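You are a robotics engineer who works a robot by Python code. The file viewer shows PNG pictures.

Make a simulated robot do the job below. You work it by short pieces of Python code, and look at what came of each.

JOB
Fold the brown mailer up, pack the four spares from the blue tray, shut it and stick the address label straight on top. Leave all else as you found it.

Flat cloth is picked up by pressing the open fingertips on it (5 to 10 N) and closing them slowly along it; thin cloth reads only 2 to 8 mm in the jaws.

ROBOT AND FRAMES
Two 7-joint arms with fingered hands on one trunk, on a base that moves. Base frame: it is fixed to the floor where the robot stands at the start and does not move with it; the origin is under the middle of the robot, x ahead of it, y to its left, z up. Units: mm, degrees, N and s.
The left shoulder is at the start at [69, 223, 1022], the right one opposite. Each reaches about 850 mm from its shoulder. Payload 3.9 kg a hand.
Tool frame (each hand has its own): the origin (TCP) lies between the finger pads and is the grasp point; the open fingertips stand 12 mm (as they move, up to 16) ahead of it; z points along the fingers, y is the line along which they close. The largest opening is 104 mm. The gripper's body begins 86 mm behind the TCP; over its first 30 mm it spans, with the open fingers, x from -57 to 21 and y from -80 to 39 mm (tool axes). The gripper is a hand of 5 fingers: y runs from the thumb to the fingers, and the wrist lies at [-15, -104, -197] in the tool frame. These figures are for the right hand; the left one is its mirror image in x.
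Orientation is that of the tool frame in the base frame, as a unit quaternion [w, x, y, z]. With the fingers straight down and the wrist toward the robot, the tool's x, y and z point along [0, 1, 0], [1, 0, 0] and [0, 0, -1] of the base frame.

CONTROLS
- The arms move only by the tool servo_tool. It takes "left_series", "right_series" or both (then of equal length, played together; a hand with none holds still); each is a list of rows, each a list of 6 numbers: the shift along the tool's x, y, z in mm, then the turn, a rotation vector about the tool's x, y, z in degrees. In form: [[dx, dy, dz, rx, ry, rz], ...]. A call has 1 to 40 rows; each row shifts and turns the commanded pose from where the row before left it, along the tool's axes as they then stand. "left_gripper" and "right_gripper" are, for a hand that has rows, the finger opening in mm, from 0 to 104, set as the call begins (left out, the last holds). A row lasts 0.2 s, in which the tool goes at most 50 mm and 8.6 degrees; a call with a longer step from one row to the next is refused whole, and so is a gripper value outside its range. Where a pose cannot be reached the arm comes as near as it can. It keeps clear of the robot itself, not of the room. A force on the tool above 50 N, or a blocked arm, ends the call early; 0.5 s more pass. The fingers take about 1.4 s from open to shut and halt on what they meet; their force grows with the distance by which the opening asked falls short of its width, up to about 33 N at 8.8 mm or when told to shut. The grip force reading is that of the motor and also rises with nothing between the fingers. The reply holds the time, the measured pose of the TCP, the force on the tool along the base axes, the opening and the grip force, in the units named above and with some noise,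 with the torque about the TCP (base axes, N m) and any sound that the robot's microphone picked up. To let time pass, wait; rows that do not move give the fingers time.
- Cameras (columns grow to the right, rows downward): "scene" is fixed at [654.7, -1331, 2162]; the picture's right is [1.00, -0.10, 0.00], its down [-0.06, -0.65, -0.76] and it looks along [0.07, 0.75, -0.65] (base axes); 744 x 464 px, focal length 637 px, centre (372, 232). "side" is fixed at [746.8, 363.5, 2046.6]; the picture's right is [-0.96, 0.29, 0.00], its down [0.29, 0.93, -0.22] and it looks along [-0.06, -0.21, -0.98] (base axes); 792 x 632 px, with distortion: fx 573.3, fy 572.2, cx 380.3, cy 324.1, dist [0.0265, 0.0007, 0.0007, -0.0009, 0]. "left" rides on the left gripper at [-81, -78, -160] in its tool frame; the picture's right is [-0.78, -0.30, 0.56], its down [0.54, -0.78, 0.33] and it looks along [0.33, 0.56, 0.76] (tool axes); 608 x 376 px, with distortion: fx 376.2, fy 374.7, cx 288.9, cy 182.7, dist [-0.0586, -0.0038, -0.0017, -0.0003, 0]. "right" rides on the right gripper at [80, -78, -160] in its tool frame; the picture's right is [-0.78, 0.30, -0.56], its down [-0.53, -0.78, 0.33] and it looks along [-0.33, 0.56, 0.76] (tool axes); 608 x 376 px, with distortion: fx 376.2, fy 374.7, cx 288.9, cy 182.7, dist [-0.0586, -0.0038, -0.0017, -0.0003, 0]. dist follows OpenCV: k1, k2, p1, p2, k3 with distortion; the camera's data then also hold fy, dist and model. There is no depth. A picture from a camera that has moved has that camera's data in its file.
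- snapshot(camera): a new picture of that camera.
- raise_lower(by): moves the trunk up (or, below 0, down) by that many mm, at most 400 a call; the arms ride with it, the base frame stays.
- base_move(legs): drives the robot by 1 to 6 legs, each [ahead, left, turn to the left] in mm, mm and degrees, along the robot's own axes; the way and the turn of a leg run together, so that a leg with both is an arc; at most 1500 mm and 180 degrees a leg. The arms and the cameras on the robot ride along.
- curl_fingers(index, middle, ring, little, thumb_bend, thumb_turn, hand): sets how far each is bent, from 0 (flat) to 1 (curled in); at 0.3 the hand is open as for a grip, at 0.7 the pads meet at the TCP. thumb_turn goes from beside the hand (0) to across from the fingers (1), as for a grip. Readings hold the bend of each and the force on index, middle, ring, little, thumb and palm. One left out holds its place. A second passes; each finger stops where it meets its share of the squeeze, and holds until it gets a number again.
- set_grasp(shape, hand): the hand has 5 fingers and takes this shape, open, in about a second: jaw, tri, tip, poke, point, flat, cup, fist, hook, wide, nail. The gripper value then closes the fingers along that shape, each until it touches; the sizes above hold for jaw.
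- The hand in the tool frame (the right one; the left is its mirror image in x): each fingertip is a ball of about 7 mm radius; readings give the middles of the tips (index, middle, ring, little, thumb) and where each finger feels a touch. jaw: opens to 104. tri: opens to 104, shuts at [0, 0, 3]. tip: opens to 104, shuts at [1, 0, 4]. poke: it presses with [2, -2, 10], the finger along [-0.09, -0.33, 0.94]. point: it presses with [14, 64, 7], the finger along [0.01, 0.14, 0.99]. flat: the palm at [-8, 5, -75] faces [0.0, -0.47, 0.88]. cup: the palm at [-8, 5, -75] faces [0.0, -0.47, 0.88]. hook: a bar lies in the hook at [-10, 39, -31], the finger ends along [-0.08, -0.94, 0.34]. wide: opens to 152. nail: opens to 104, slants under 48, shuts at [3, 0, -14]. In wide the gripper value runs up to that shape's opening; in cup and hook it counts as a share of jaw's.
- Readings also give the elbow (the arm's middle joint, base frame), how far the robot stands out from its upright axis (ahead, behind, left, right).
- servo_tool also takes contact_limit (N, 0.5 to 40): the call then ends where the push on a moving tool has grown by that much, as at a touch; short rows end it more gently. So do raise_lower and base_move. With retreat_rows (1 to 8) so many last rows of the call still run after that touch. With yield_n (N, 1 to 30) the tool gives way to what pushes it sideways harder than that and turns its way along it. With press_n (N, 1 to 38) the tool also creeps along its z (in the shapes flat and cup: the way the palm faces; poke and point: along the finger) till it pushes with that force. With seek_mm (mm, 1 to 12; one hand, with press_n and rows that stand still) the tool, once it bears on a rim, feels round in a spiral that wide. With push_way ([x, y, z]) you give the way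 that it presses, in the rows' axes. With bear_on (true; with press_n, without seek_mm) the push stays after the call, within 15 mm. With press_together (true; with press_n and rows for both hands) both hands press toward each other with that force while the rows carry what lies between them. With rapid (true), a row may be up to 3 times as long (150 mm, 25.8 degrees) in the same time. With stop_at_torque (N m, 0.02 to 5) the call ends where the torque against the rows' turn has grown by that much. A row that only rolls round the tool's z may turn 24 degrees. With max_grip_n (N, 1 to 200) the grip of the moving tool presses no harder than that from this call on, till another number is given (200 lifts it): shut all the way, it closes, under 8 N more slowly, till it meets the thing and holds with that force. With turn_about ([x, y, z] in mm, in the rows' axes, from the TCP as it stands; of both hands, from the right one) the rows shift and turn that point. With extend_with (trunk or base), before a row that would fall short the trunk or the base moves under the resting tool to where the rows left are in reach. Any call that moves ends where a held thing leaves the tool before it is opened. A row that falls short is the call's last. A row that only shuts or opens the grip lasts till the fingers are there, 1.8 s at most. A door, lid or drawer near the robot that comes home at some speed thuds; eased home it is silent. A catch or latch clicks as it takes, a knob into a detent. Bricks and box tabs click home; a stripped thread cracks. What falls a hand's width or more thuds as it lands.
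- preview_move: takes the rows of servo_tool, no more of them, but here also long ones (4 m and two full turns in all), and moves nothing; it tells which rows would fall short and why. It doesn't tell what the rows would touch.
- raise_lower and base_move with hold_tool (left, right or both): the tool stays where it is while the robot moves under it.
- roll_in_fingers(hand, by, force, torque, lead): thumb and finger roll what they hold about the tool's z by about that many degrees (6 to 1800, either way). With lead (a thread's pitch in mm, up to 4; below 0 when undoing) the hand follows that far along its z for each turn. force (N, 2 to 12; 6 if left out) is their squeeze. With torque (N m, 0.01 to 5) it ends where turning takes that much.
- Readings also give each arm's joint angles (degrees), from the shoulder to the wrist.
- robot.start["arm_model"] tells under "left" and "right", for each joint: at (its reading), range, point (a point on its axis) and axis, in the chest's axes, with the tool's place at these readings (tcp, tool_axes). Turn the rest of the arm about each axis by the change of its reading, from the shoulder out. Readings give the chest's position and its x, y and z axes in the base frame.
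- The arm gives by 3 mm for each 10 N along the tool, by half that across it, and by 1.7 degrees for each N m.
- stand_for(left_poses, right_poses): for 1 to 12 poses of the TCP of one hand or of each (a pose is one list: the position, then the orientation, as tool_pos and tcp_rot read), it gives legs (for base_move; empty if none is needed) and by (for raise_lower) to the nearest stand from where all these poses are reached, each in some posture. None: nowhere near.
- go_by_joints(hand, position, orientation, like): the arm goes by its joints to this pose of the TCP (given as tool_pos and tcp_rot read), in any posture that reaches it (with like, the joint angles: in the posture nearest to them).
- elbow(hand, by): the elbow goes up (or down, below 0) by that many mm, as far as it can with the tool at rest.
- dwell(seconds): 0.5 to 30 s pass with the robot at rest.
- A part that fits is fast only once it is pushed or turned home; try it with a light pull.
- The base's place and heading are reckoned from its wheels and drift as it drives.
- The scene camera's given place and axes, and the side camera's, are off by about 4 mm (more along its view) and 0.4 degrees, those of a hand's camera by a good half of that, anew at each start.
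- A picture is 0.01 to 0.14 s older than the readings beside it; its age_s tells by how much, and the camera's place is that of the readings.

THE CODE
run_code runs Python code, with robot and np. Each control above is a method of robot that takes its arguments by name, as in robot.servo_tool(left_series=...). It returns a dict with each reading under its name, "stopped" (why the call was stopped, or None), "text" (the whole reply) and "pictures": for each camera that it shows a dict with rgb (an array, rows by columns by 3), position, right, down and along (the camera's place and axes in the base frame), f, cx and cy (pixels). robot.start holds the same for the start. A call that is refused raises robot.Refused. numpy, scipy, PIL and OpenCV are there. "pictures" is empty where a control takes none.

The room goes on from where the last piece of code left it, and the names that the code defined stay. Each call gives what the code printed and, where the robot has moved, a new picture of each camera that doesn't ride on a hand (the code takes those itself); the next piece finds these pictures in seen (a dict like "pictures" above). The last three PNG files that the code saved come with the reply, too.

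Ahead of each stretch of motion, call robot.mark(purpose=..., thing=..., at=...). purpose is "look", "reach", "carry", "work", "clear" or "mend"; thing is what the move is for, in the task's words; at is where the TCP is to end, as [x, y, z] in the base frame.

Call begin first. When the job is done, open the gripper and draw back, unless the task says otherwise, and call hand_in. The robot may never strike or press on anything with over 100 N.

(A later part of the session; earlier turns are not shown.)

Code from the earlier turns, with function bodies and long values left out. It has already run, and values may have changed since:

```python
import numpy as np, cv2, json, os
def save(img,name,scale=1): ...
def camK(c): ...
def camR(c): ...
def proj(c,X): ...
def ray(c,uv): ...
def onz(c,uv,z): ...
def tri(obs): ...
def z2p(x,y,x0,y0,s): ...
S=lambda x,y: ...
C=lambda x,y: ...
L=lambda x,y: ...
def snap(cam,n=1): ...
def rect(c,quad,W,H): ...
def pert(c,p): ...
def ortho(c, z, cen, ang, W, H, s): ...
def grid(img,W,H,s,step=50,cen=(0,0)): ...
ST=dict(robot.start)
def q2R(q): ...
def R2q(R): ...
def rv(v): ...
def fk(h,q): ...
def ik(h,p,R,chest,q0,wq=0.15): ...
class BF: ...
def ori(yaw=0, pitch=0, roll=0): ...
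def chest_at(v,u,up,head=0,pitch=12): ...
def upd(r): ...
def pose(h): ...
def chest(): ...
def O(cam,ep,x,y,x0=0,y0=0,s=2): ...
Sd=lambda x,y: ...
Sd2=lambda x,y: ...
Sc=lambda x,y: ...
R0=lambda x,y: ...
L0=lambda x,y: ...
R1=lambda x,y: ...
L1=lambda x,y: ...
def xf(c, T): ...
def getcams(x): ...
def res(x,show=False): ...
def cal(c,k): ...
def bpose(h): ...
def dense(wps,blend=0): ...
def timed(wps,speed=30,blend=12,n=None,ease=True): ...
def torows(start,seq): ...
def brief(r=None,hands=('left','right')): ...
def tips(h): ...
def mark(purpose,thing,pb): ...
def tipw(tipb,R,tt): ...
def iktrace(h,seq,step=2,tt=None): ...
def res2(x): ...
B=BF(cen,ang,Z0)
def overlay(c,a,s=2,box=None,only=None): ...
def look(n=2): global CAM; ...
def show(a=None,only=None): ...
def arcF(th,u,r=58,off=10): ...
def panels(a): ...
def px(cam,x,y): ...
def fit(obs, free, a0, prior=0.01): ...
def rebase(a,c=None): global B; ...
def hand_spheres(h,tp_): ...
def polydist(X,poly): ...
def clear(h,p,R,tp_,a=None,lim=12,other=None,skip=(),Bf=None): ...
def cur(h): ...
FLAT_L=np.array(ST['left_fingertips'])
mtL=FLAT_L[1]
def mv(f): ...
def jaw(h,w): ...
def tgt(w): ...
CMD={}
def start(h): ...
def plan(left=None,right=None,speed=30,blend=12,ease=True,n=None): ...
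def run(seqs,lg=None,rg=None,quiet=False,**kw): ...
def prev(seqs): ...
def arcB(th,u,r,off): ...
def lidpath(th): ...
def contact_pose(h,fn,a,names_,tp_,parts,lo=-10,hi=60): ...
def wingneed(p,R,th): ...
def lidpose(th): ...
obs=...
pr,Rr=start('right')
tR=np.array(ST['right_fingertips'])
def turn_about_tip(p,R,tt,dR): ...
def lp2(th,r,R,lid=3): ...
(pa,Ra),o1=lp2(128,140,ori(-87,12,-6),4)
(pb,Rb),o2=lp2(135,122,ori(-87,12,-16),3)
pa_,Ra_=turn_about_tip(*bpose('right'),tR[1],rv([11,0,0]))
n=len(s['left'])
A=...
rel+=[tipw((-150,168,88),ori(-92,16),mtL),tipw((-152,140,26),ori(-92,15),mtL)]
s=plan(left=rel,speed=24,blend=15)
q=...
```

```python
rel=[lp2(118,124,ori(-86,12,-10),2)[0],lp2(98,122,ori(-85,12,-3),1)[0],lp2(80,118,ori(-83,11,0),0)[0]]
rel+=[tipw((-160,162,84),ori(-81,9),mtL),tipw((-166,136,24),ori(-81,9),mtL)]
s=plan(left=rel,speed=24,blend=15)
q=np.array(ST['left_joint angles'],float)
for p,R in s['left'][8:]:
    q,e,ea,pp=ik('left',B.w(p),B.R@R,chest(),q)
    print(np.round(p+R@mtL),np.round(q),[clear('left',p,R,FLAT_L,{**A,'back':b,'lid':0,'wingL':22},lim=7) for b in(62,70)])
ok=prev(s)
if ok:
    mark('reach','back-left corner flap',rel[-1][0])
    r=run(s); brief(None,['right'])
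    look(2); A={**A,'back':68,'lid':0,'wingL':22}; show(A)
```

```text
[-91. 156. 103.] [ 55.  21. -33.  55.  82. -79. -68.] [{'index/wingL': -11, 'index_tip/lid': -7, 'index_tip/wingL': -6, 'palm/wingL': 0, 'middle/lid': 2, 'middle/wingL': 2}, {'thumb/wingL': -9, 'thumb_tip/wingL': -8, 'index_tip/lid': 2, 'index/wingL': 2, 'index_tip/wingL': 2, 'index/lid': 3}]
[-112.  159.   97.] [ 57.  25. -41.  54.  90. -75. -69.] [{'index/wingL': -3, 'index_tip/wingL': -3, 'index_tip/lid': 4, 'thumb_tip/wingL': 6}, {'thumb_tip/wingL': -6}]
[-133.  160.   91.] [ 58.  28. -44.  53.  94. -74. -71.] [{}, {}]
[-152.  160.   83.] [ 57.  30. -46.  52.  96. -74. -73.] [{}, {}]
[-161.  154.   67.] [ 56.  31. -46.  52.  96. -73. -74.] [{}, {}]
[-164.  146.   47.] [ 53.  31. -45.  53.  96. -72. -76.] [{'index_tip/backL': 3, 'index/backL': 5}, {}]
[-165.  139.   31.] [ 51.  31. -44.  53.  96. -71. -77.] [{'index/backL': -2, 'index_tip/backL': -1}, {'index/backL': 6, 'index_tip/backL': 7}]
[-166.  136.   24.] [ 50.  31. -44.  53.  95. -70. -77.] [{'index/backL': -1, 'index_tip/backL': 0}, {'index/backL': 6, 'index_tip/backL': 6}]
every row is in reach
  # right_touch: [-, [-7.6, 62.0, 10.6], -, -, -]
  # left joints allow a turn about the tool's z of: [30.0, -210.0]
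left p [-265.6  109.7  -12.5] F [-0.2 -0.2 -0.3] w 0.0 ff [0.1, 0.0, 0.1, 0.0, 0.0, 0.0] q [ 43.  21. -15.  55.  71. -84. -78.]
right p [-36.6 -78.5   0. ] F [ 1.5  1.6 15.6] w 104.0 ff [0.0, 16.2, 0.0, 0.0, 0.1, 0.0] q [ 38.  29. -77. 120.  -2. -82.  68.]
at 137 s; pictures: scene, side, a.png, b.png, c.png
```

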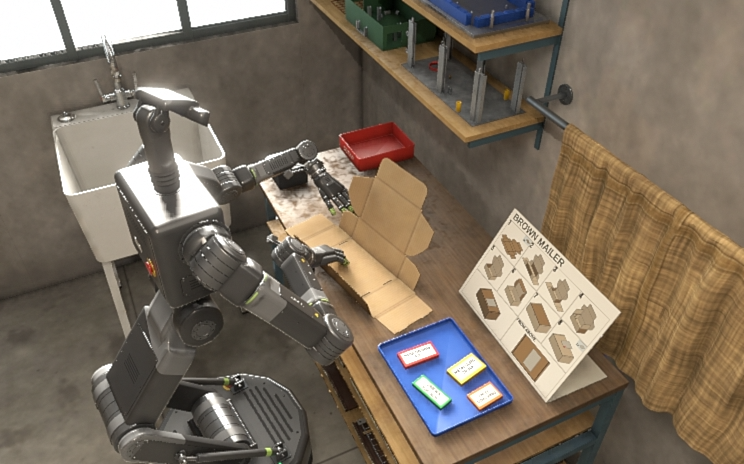

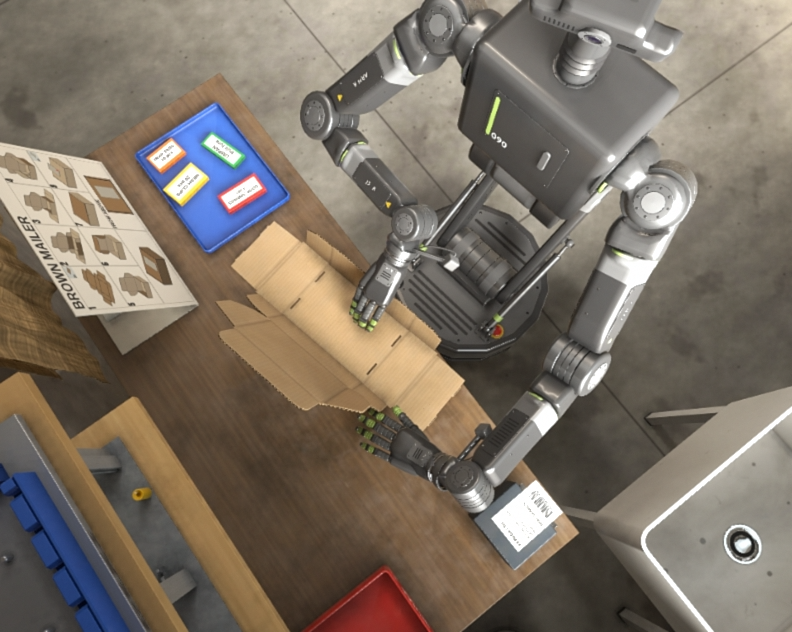

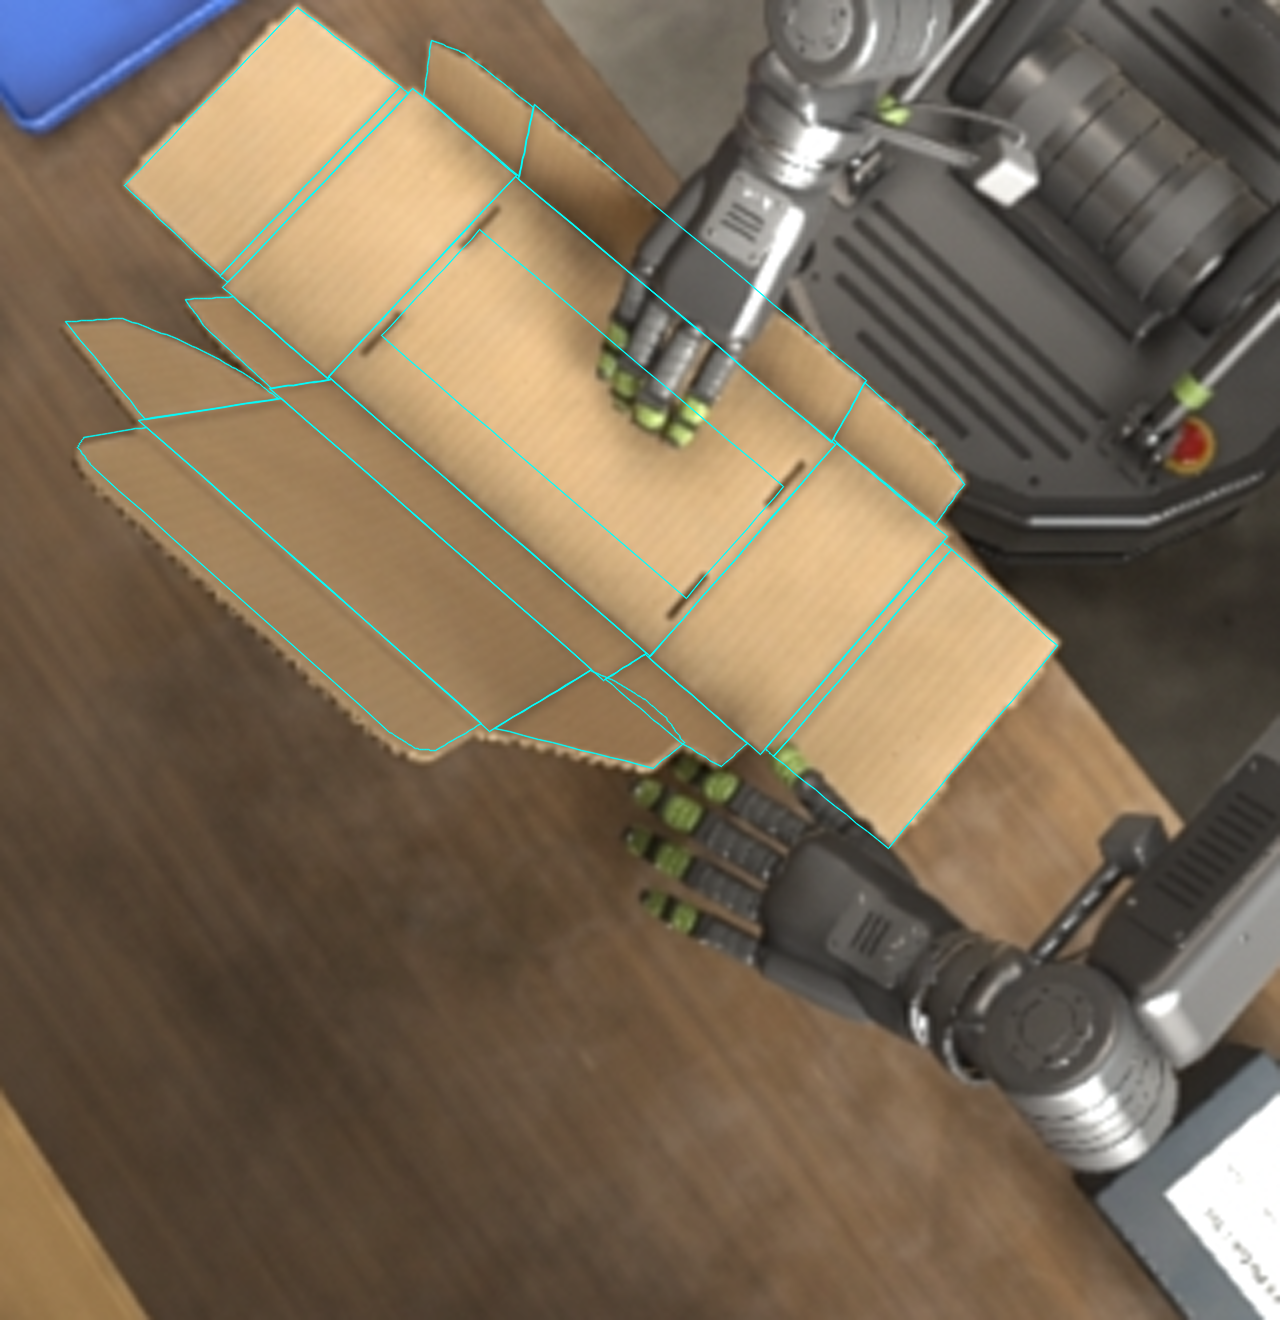

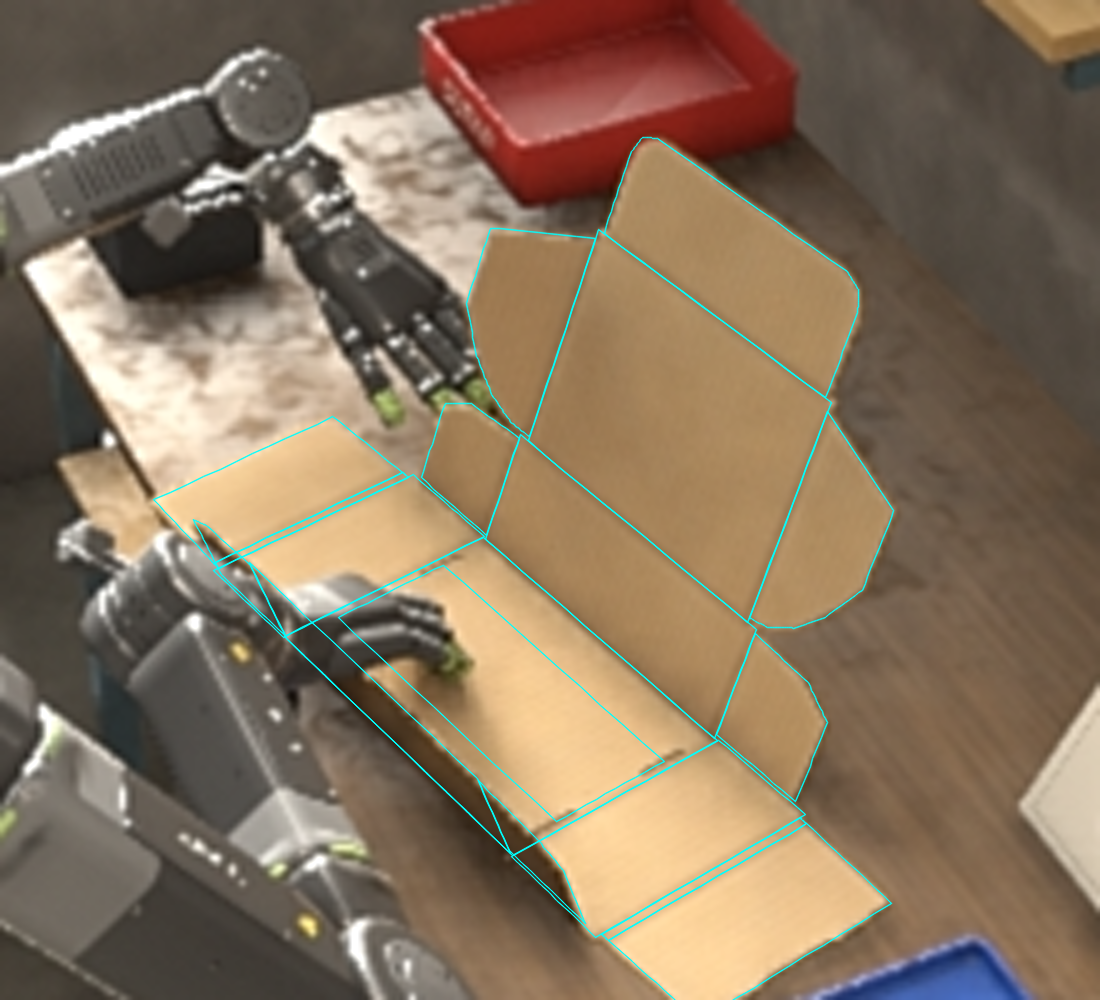

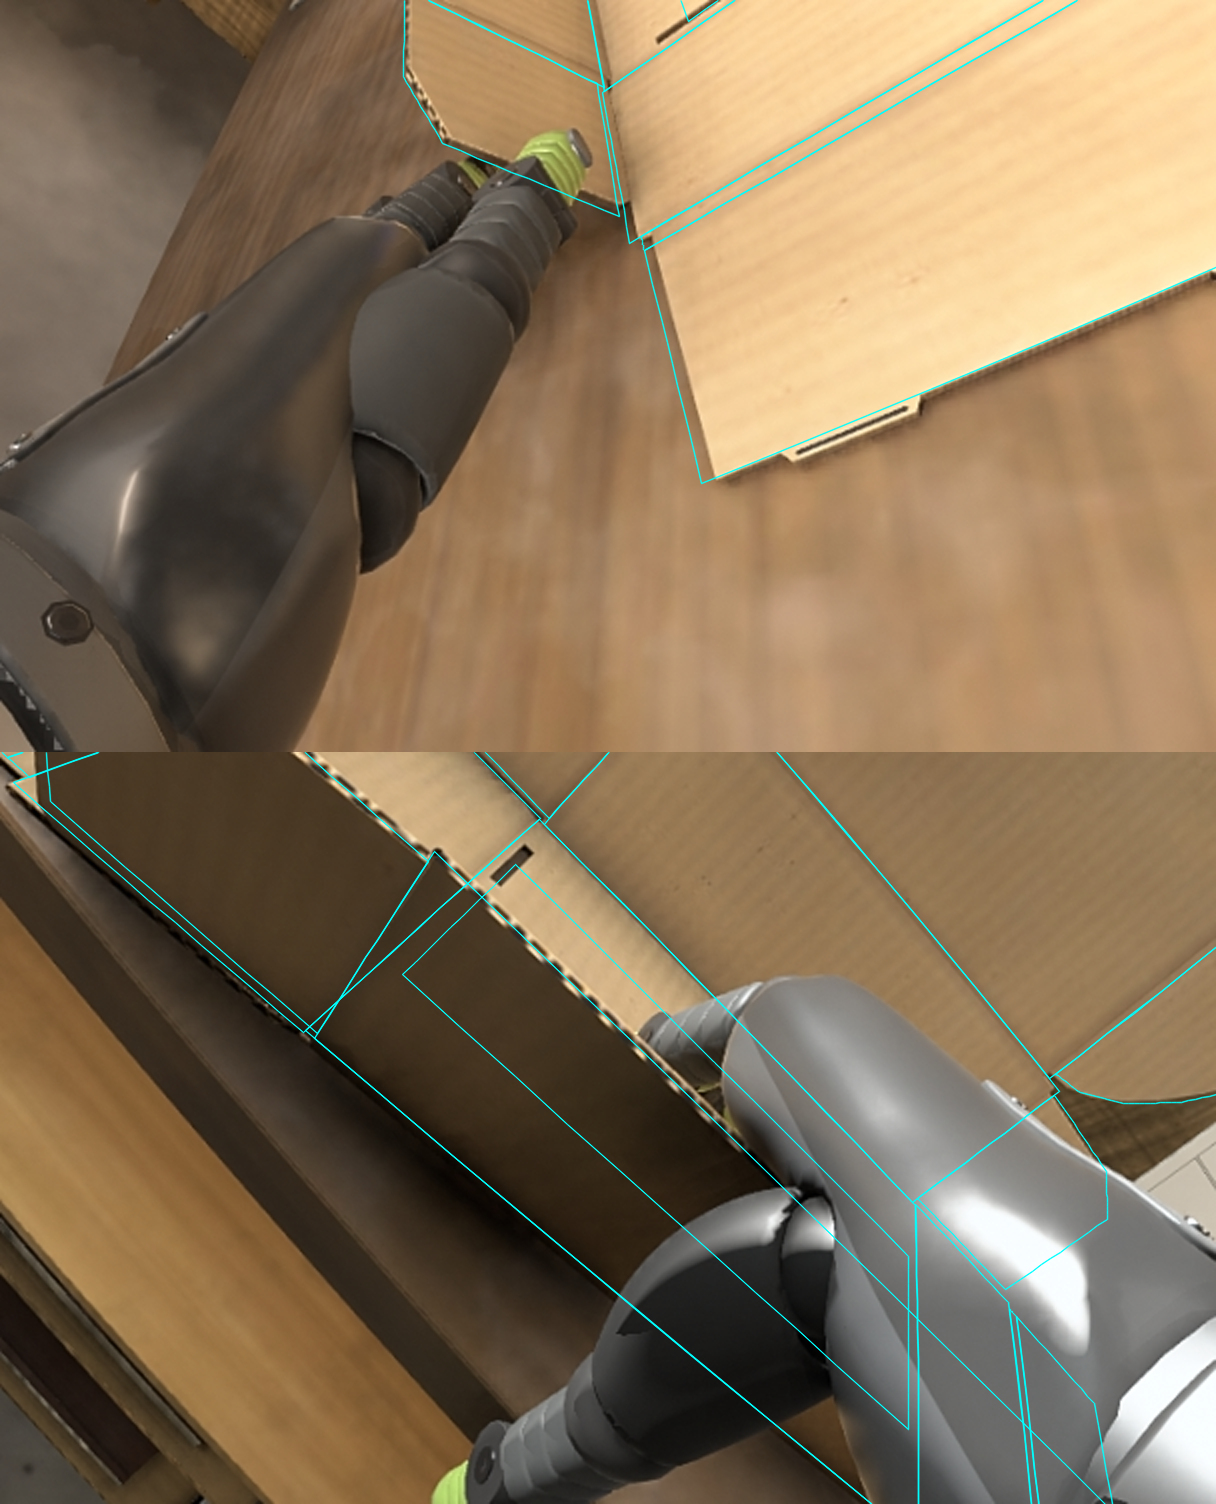

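```python
def earpt(wall,side,beta,phi,rho,r,off):
    s=1 if wall=='back' else -1; t=-1 if side=='L' else 1; b=np.radians(beta); f=np.radians(phi)
    er=np.array([0,s*np.cos(b),np.sin(b)]); ni=np.array([0,-s*np.sin(b),np.cos(b)]); eo=np.array([t,0,0.])
    d=eo*np.cos(f)+ni*np.sin(f); n=eo*np.sin(f)-ni*np.cos(f)
    return np.array([t*115,s*76.5,0])+r*er+rho*d+off*n
def earpose(h,wall,side,beta,phi,rho,r,R,k,TT):
    a={**A,wall:beta,wall+side:phi}
    return contact_pose(h,lambda off:tipw(earpt(wall,side,beta,phi,rho,r,off),R,TT[k]),a,[wall+side],TT,['index','middle','ring','little'],lo=0,hi=50)
EP=[];q=np.array(ST['left_joint angles'],float)
for beta,phi,yaw,k,rho,r in((76,12,-84,0,56,26),(78,35,-86,0,56,27),(75,60,-86,0,57,28),(71,85,-80,0,62,28),(67,110,-70,1,48,28),(64,132,-60,1,48,28),(62,150,-54,1,50,28)):
    (p,R),off=earpose('left','back','L',beta,phi,rho,r,ori(yaw,10),k,FLAT_L); EP.append((p,R))
    q,e,ea,pp=ik('left',B.w(p),B.R@R,chest(),q)
    print(phi,off,np.round(p+R@mtL),np.round(q),clear('left',p,R,FLAT_L,{**A,'back':beta,'backL':phi},lim=14,other=cur('right')))
```

```text
12 11.0 [-164.  106.   21.] [ 42.  29. -29.  59.  85. -78. -78.] {'index/backL': 0, 'index_tip/backL': 0}
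35 9.0 [-157.   82.   28.] [ 42.  34. -37.  66.  92. -74. -75.] {'index_tip/backL': 0, 'index/backL': 5}
60 9.0 [-142.   65.   35.] [ 41.  37. -41.  74.  94. -70. -70.] {'index_tip/backL': 0, 'middle_tip/backL': 4, 'index/backL': 11}
85 13.5 [-127.   53.   42.] [ 37.  41. -43.  85.  91. -62. -58.] {'middle_tip/backL': 0, 'index_tip/backL': 4}
110 9.0 [-107.   43.   45.] [ 32.  43. -44.  98.  78. -53. -37.] {'middle_tip/backL': 0, 'ring_tip/backL': 11, 'index_tip/backL': 11}
132 8.5 [-89.  52.  43.] [ 29.  41. -44. 105.  61. -51. -17.] {'middle_tip/backL': 0, 'ring_tip/backL': 7}
150 8.5 [-76.  61.  40.] [ 28.  38. -45. 106.  50. -51.  -5.] {'middle_tip/backL': 0, 'ring_tip/backL': 3}
at 137 s; pictures: none, as the robot has not moved
```

```python
s=plan(left=EP,speed=16,blend=8)
if prev(s):
    mark('work','back-left corner flap',EP[-1][0])
    r=run(s); brief(None,['right'])
    look(2); A={**A,'back':63,'backL':148}; show(A)
```

```text
every row is in reach
  # left_touch: [-, [15.1, 114.6, -18.6], -, -, -]
  # right_touch: [-, [-7.4, 61.5, 11.7], -, -, -]
  # left joints allow a turn about the tool's z of: [180.0, -50.0]
left p [-150.3   -8.7    1.6] F [0.1 0.5 1.4] w 95.9 ff [0.0, 0.6, 0.0, 0.0, 0.0, 0.0] q [ 13.  14. -16. 107.  40. -73. -28.]
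right p [-36.6 -78.8   0.2] F [ 0.6  2.8 15.6] w 104.1 ff [0.1, 15.5, 0.1, 0.0, 0.0, 0.1] q [ 38.  29. -77. 120.  -1. -82.  68.]
at 141 s; pictures: scene, side, a.png, b.png, c.png
```

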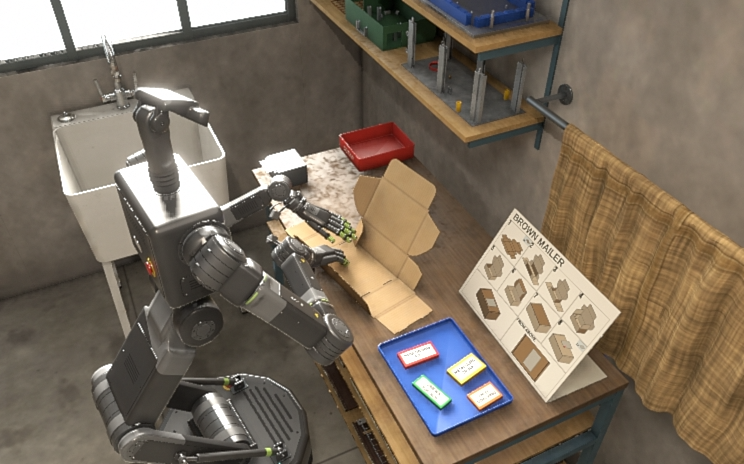

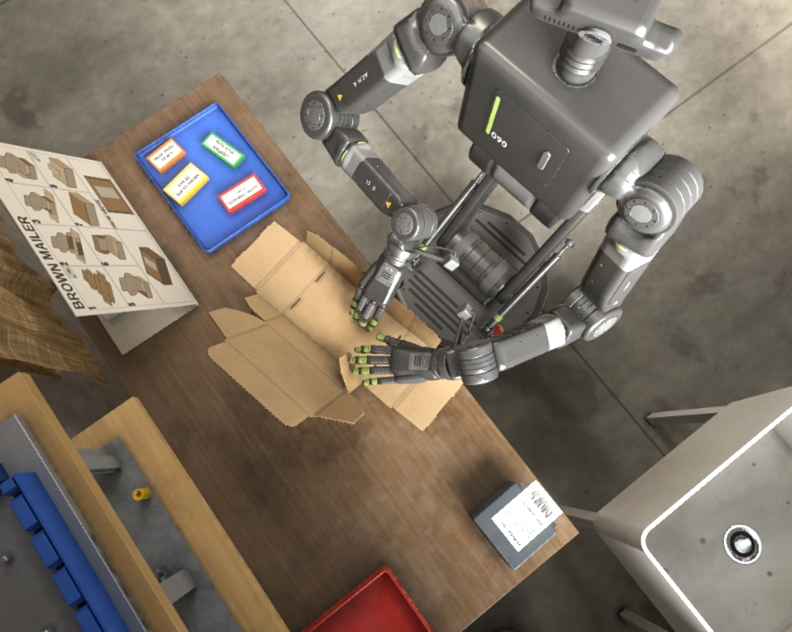

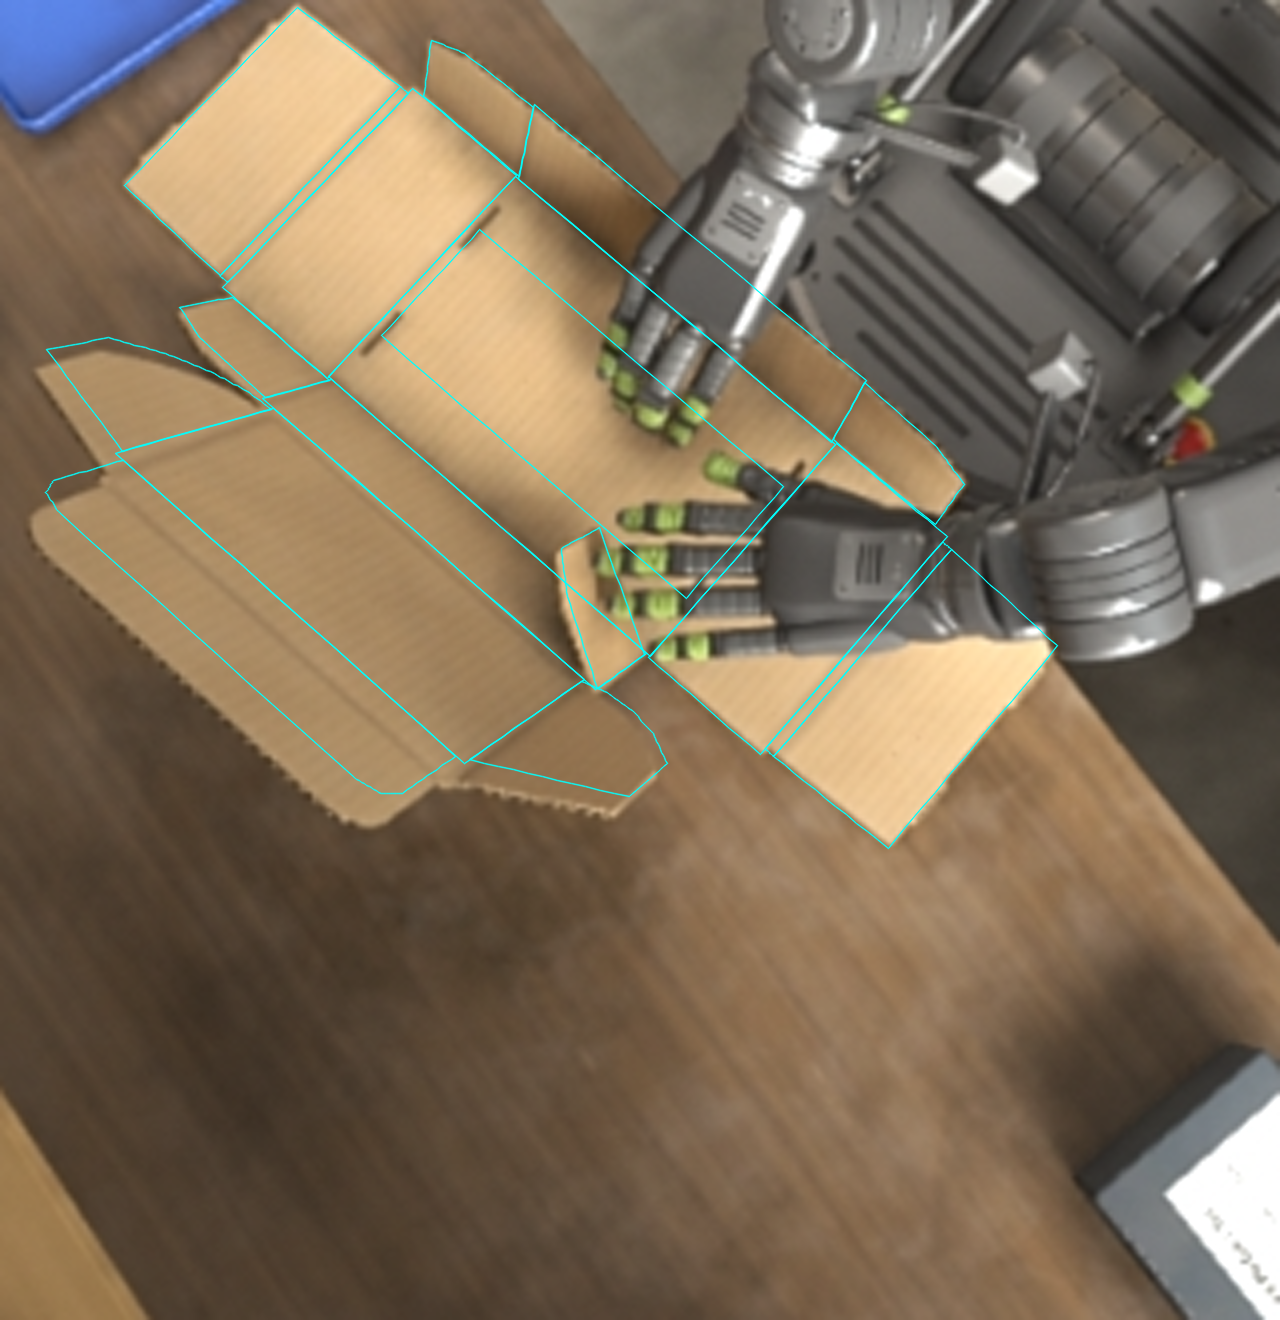

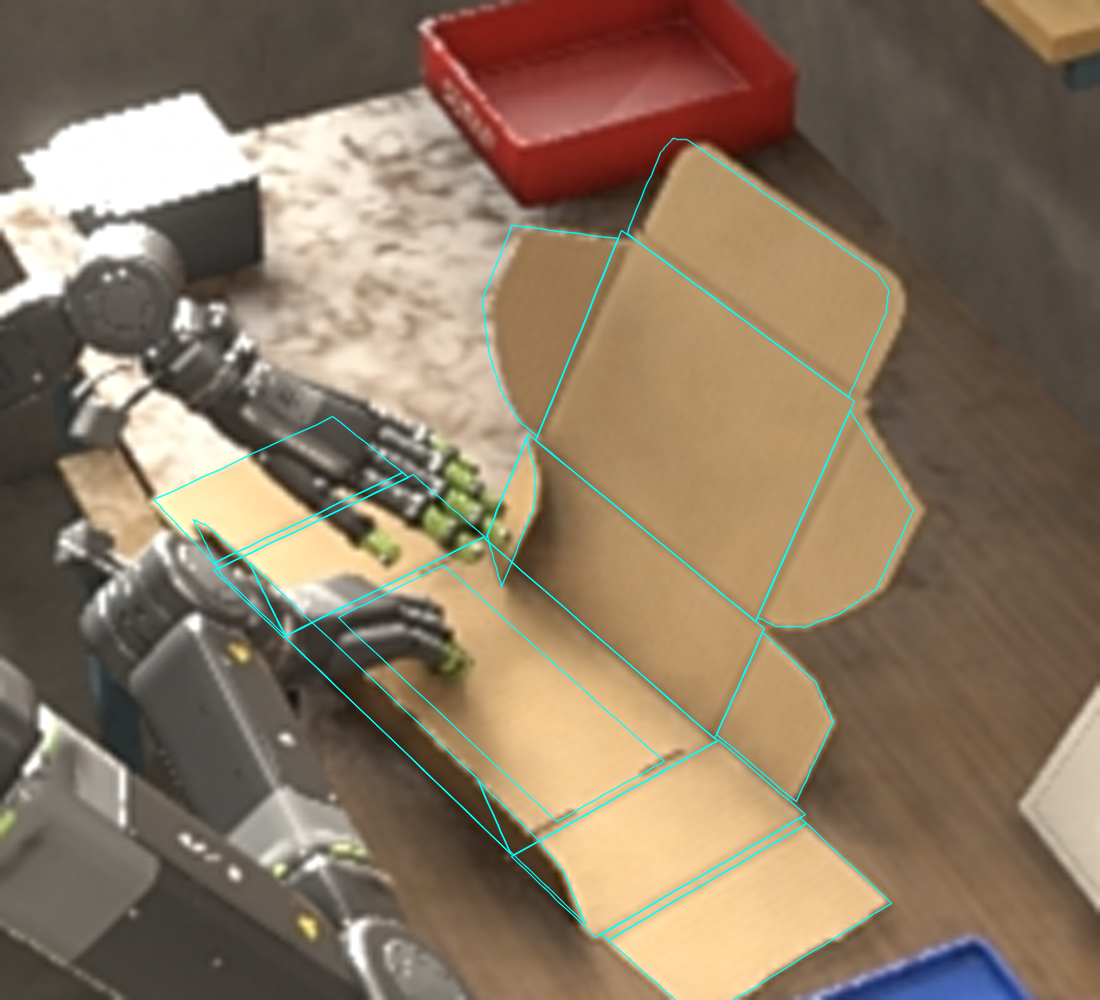

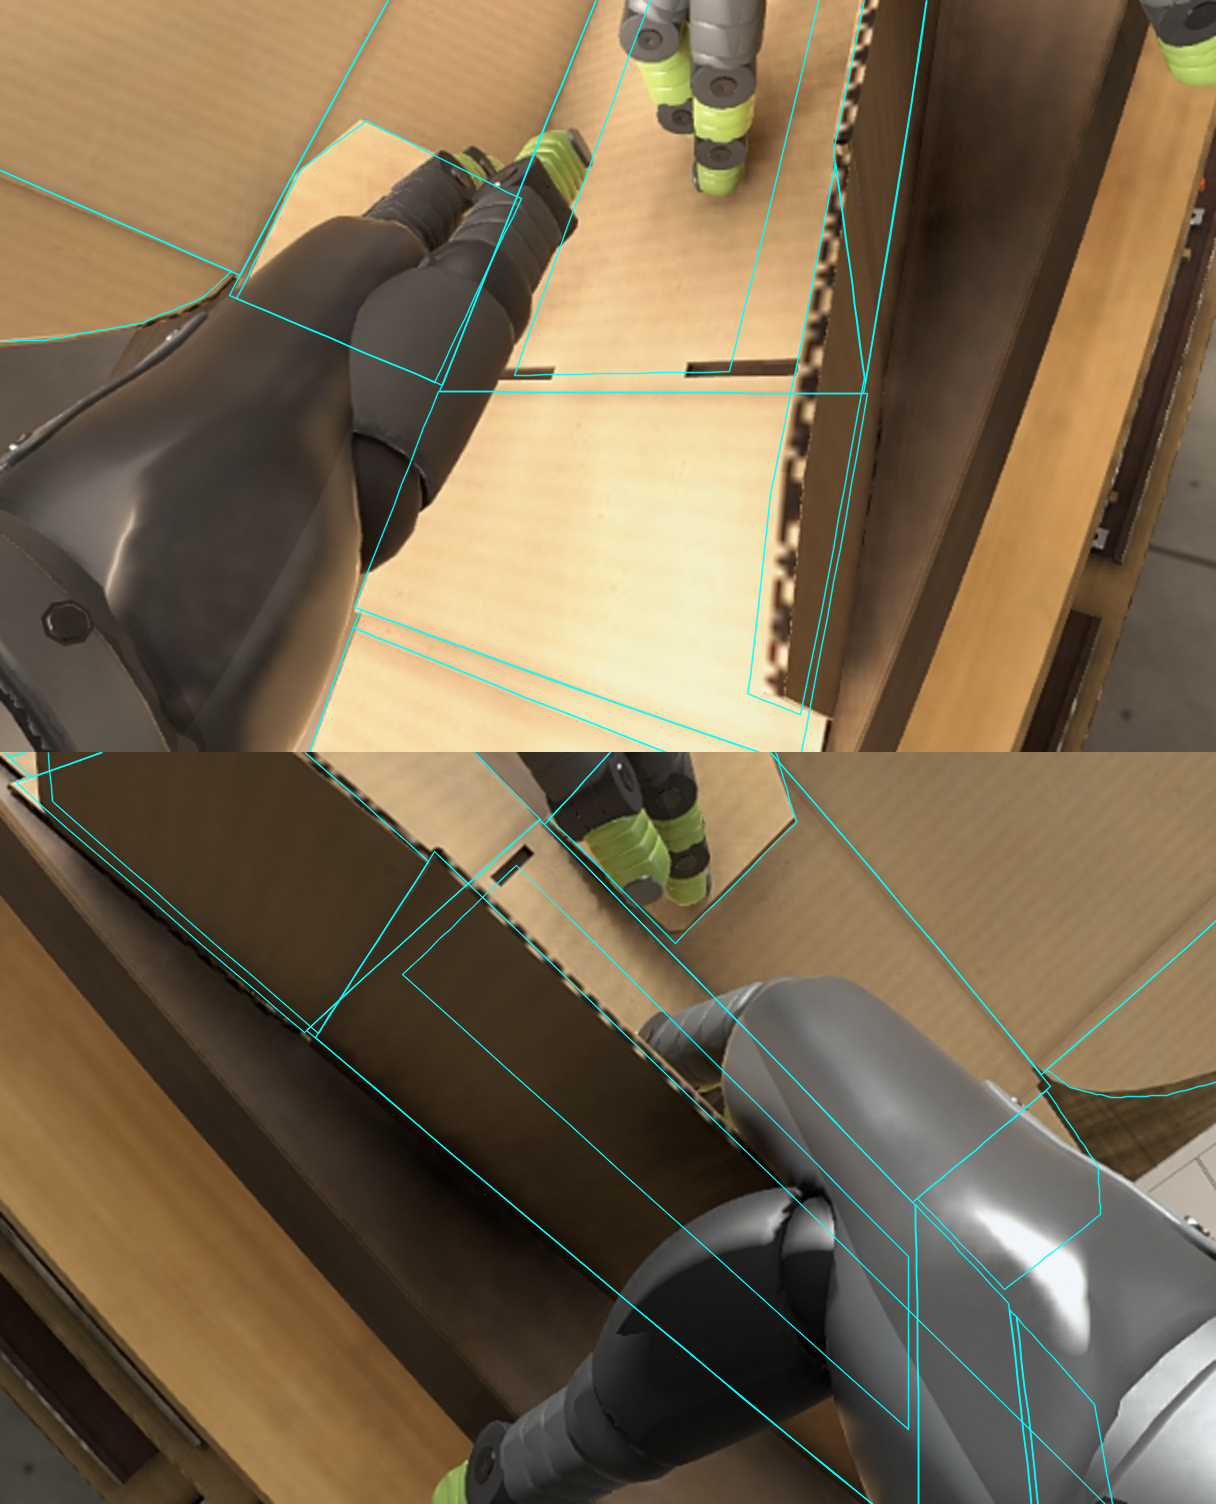

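```python
A={**A,'back':67,'backL':80}
def wallgrip(u,beta,r=44,dp=0):
    b=np.radians(beta); return np.array([u,-76.5-r*np.cos(b)-1.5*np.sin(b),r*np.sin(b)]),ori(0,90-beta+dp)
wl=[tipw((-125,30,44),ori(-58,10),mtL),tipw((-208,-40,42),ori(-56,10),mtL),tipw((-212,-112,38),ori(-50,10),mtL),tipw((-156,-122,36),ori(-46,10),mtL)]
g=wallgrip(22,74,44,-2)
CMD.pop('right',None)
pr,Rr=bpose('right')
wr=[(pr+[6,-4,26],ori(3,10)),g]
s=plan(left=wl,right=wr,speed=30,blend=18)
for i,((p,R),(p2,R2)) in enumerate(zip(s['left'],s['right'])):
    w=max(40,104-15*i)
    print(np.round(p+R@mtL),clear('left',p,R,FLAT_L,A,lim=12,other=('right',p2,R2,jaw('right',w)),skip=('backL',)),'| R',np.round(p2),clear('right',p2,R2,jaw('right',w),A,lim=6))
FP=[];q=np.array(ST['left_joint angles'],float); g2=wallgrip(22,87,44)
for phi,yaw,k,rho,r in((5,-46,1,40,34),(30,-50,1,46,34),(60,-62,1,56,34),(90,-80,0,44,34),(120,-95,0,52,34),(148,-103,0,55,34)):
    a={**A,'front':87,'frontL':phi}
    (p,R),off=contact_pose('left',lambda off:tipw(earpt('front','L',87,phi,rho,r,off),ori(yaw,10),FLAT_L[k]),a,['frontL'],FLAT_L,['index','middle','ring','little','thumb'],lo=0,hi=50); FP.append((p,R))
    q,e,ea,pp=ik('left',B.w(p),B.R@R,chest(),q)
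    print(phi,off,np.round(p+R@mtL),np.round(q),clear('left',p,R,FLAT_L,a,lim=14,other=('right',*g2,jaw('right',3))))
prev(s)
```

```text
[-84.  56.  41.] {} | R [-36. -79.   2.] {'middle_tip/base': 0, 'index_tip/base': 1, 'palm/front': 1, 'ring_tip/base': 5, 'index_tip/table': 5, 'middle_tip/table': 5}
[-101.   45.   42.] {} | R [-34. -80.   7.] {'thumb_tip/table': 2, 'middle_tip/base': 3, 'index_tip/base': 4, 'palm/front': 5}
[-124.   30.   43.] {} | R [-32. -81.  13.] {'thumb_tip/table': -1}
[-145.   13.   43.] {} | R [-29. -82.  18.] {'thumb_tip/table': 4}
[-166.   -5.   43.] {'thumb_tip/frontL': 5} | R [-25. -83.  23.] {}
[-187.  -23.   42.] {'thumb_tip/frontL': 7} | R [-20. -84.  27.] {}
[-203.  -43.   42.] {} | R [-14. -85.  30.] {}
[-209.  -66.   41.] {'index_tip/frontL': 8} | R [ -7. -86.  33.] {}
[-210.  -90.   39.] {} | R [ -0. -87.  35.] {}
[-203. -109.   38.] {} | R [  7. -88.  38.] {}
[-183. -117.   37.] {} | R [ 14. -89.  40.] {}
[-165. -120.   36.] {} | R [ 19. -90.  42.] {}
[-156. -122.   36.] {} | R [ 22. -90.  42.] {}
5 14.5 [-156.  -89.   33.] [-21.  31.  -9. 136.  36. -59. -15.] {'ring_tip/frontL': 0, 'middle_tip/frontL': 6, 'ring/frontL': 10}
30 8.5 [-159.  -63.   35.] [-12.  40. -14. 130.  44. -55. -13.] {'middle_tip/frontL': 0, 'ring_tip/frontL': 2}
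60 9.0 [-151.  -34.   36.] [  3.  46. -21. 118.  64. -55. -29.] {'middle_tip/frontL': 0, 'ring_tip/frontL': 10, 'index_tip/frontL': 11}
90 15.5 [-124.   -9.   32.] [ 23.  42. -32.  99.  82. -64. -53.] {'middle_tip/frontL': 0, 'ring_tip/backL': 2, 'index_tip/frontL': 6, 'middle_tip/backL': 14}
120 9.0 [-84.  -6.  33.] [ 38.  35. -44.  84.  91. -71. -67.] {'little_tip/backL': -7, 'little/backL': -6, 'ring/backL': -2, 'index_tip/frontL': 0, 'middle_tip/frontL': 1, 'ring_tip/backL': 9}
148 9.0 [-57. -21.  32.] [ 45.  32. -52.  79.  96. -72. -73.] {'little/backL': -10, 'index_tip/frontL': 0, 'ring/backL': 3, 'thumb_tip/front': 10, 'middle_tip/frontL': 10, 'thumb_tip/frontL': 10}
every row is in reach
at 141 s; pictures: scene, side
```

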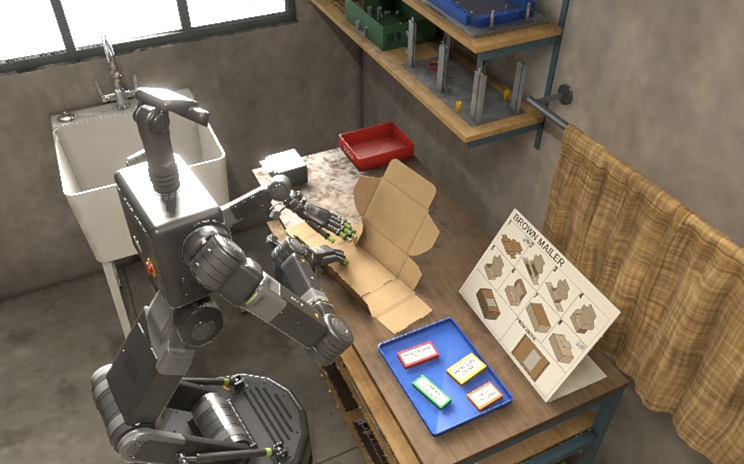

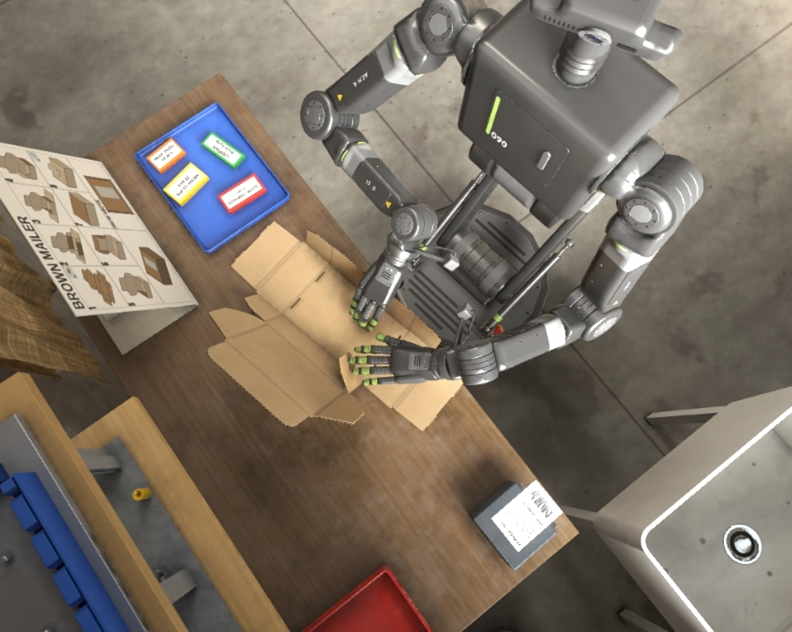

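```python
wl=[tipw((-135,34,44),ori(-60,10),mtL),tipw((-216,-30,42),ori(-60,10),mtL),tipw((-218,-112,38),ori(-56,10),mtL),tipw((-158,-122,36),ori(-54,10),mtL)]
wr=[(pr+[3,-3,30],ori(3,10)),g]
s=plan(left=wl,right=wr,speed=30,blend=18)
print(min(min(list(clear('left',p,R,FLAT_L,A,lim=20,other=('right',p2,R2,jaw('right',104)),skip=('backL',)).values())+[20]) for (p,R),(p2,R2) in zip(s['left'],s['right'])))
if prev(s):
    mark('reach','front-left corner flap and front wall',wl[-1][0])
    r=run(s)
    look(2); show(A)
```

```text
12
every row is in reach
left off aim by [-1.2 -2.2  2. ]
right off aim by [  1.7  -3.3 -11. ]
  # left joints allow a turn about the tool's z of: [260.0, -40.0]
  # right joints allow a turn about the tool's z of: [70.0, -300.0]
left p [-234.4 -192.7    0.2] F [0.2 0.3 0. ] w 95.9 ff [0.0, 0.1, 0.0, 0.0, 0.0, 0.0] q [-26.  22.   2. 137.  48. -69. -36.]
right p [ 23.7 -93.4  31.3] F [ 1.  -0.3  0.4] w 104.1 ff [0.1, 0.1, 0.1, 0.0, 0.0, 0.0] q [ 36.  38. -73. 131.  -2. -88.  73.]
at 145 s; pictures: scene, side, a.png, b.png, c.png
```

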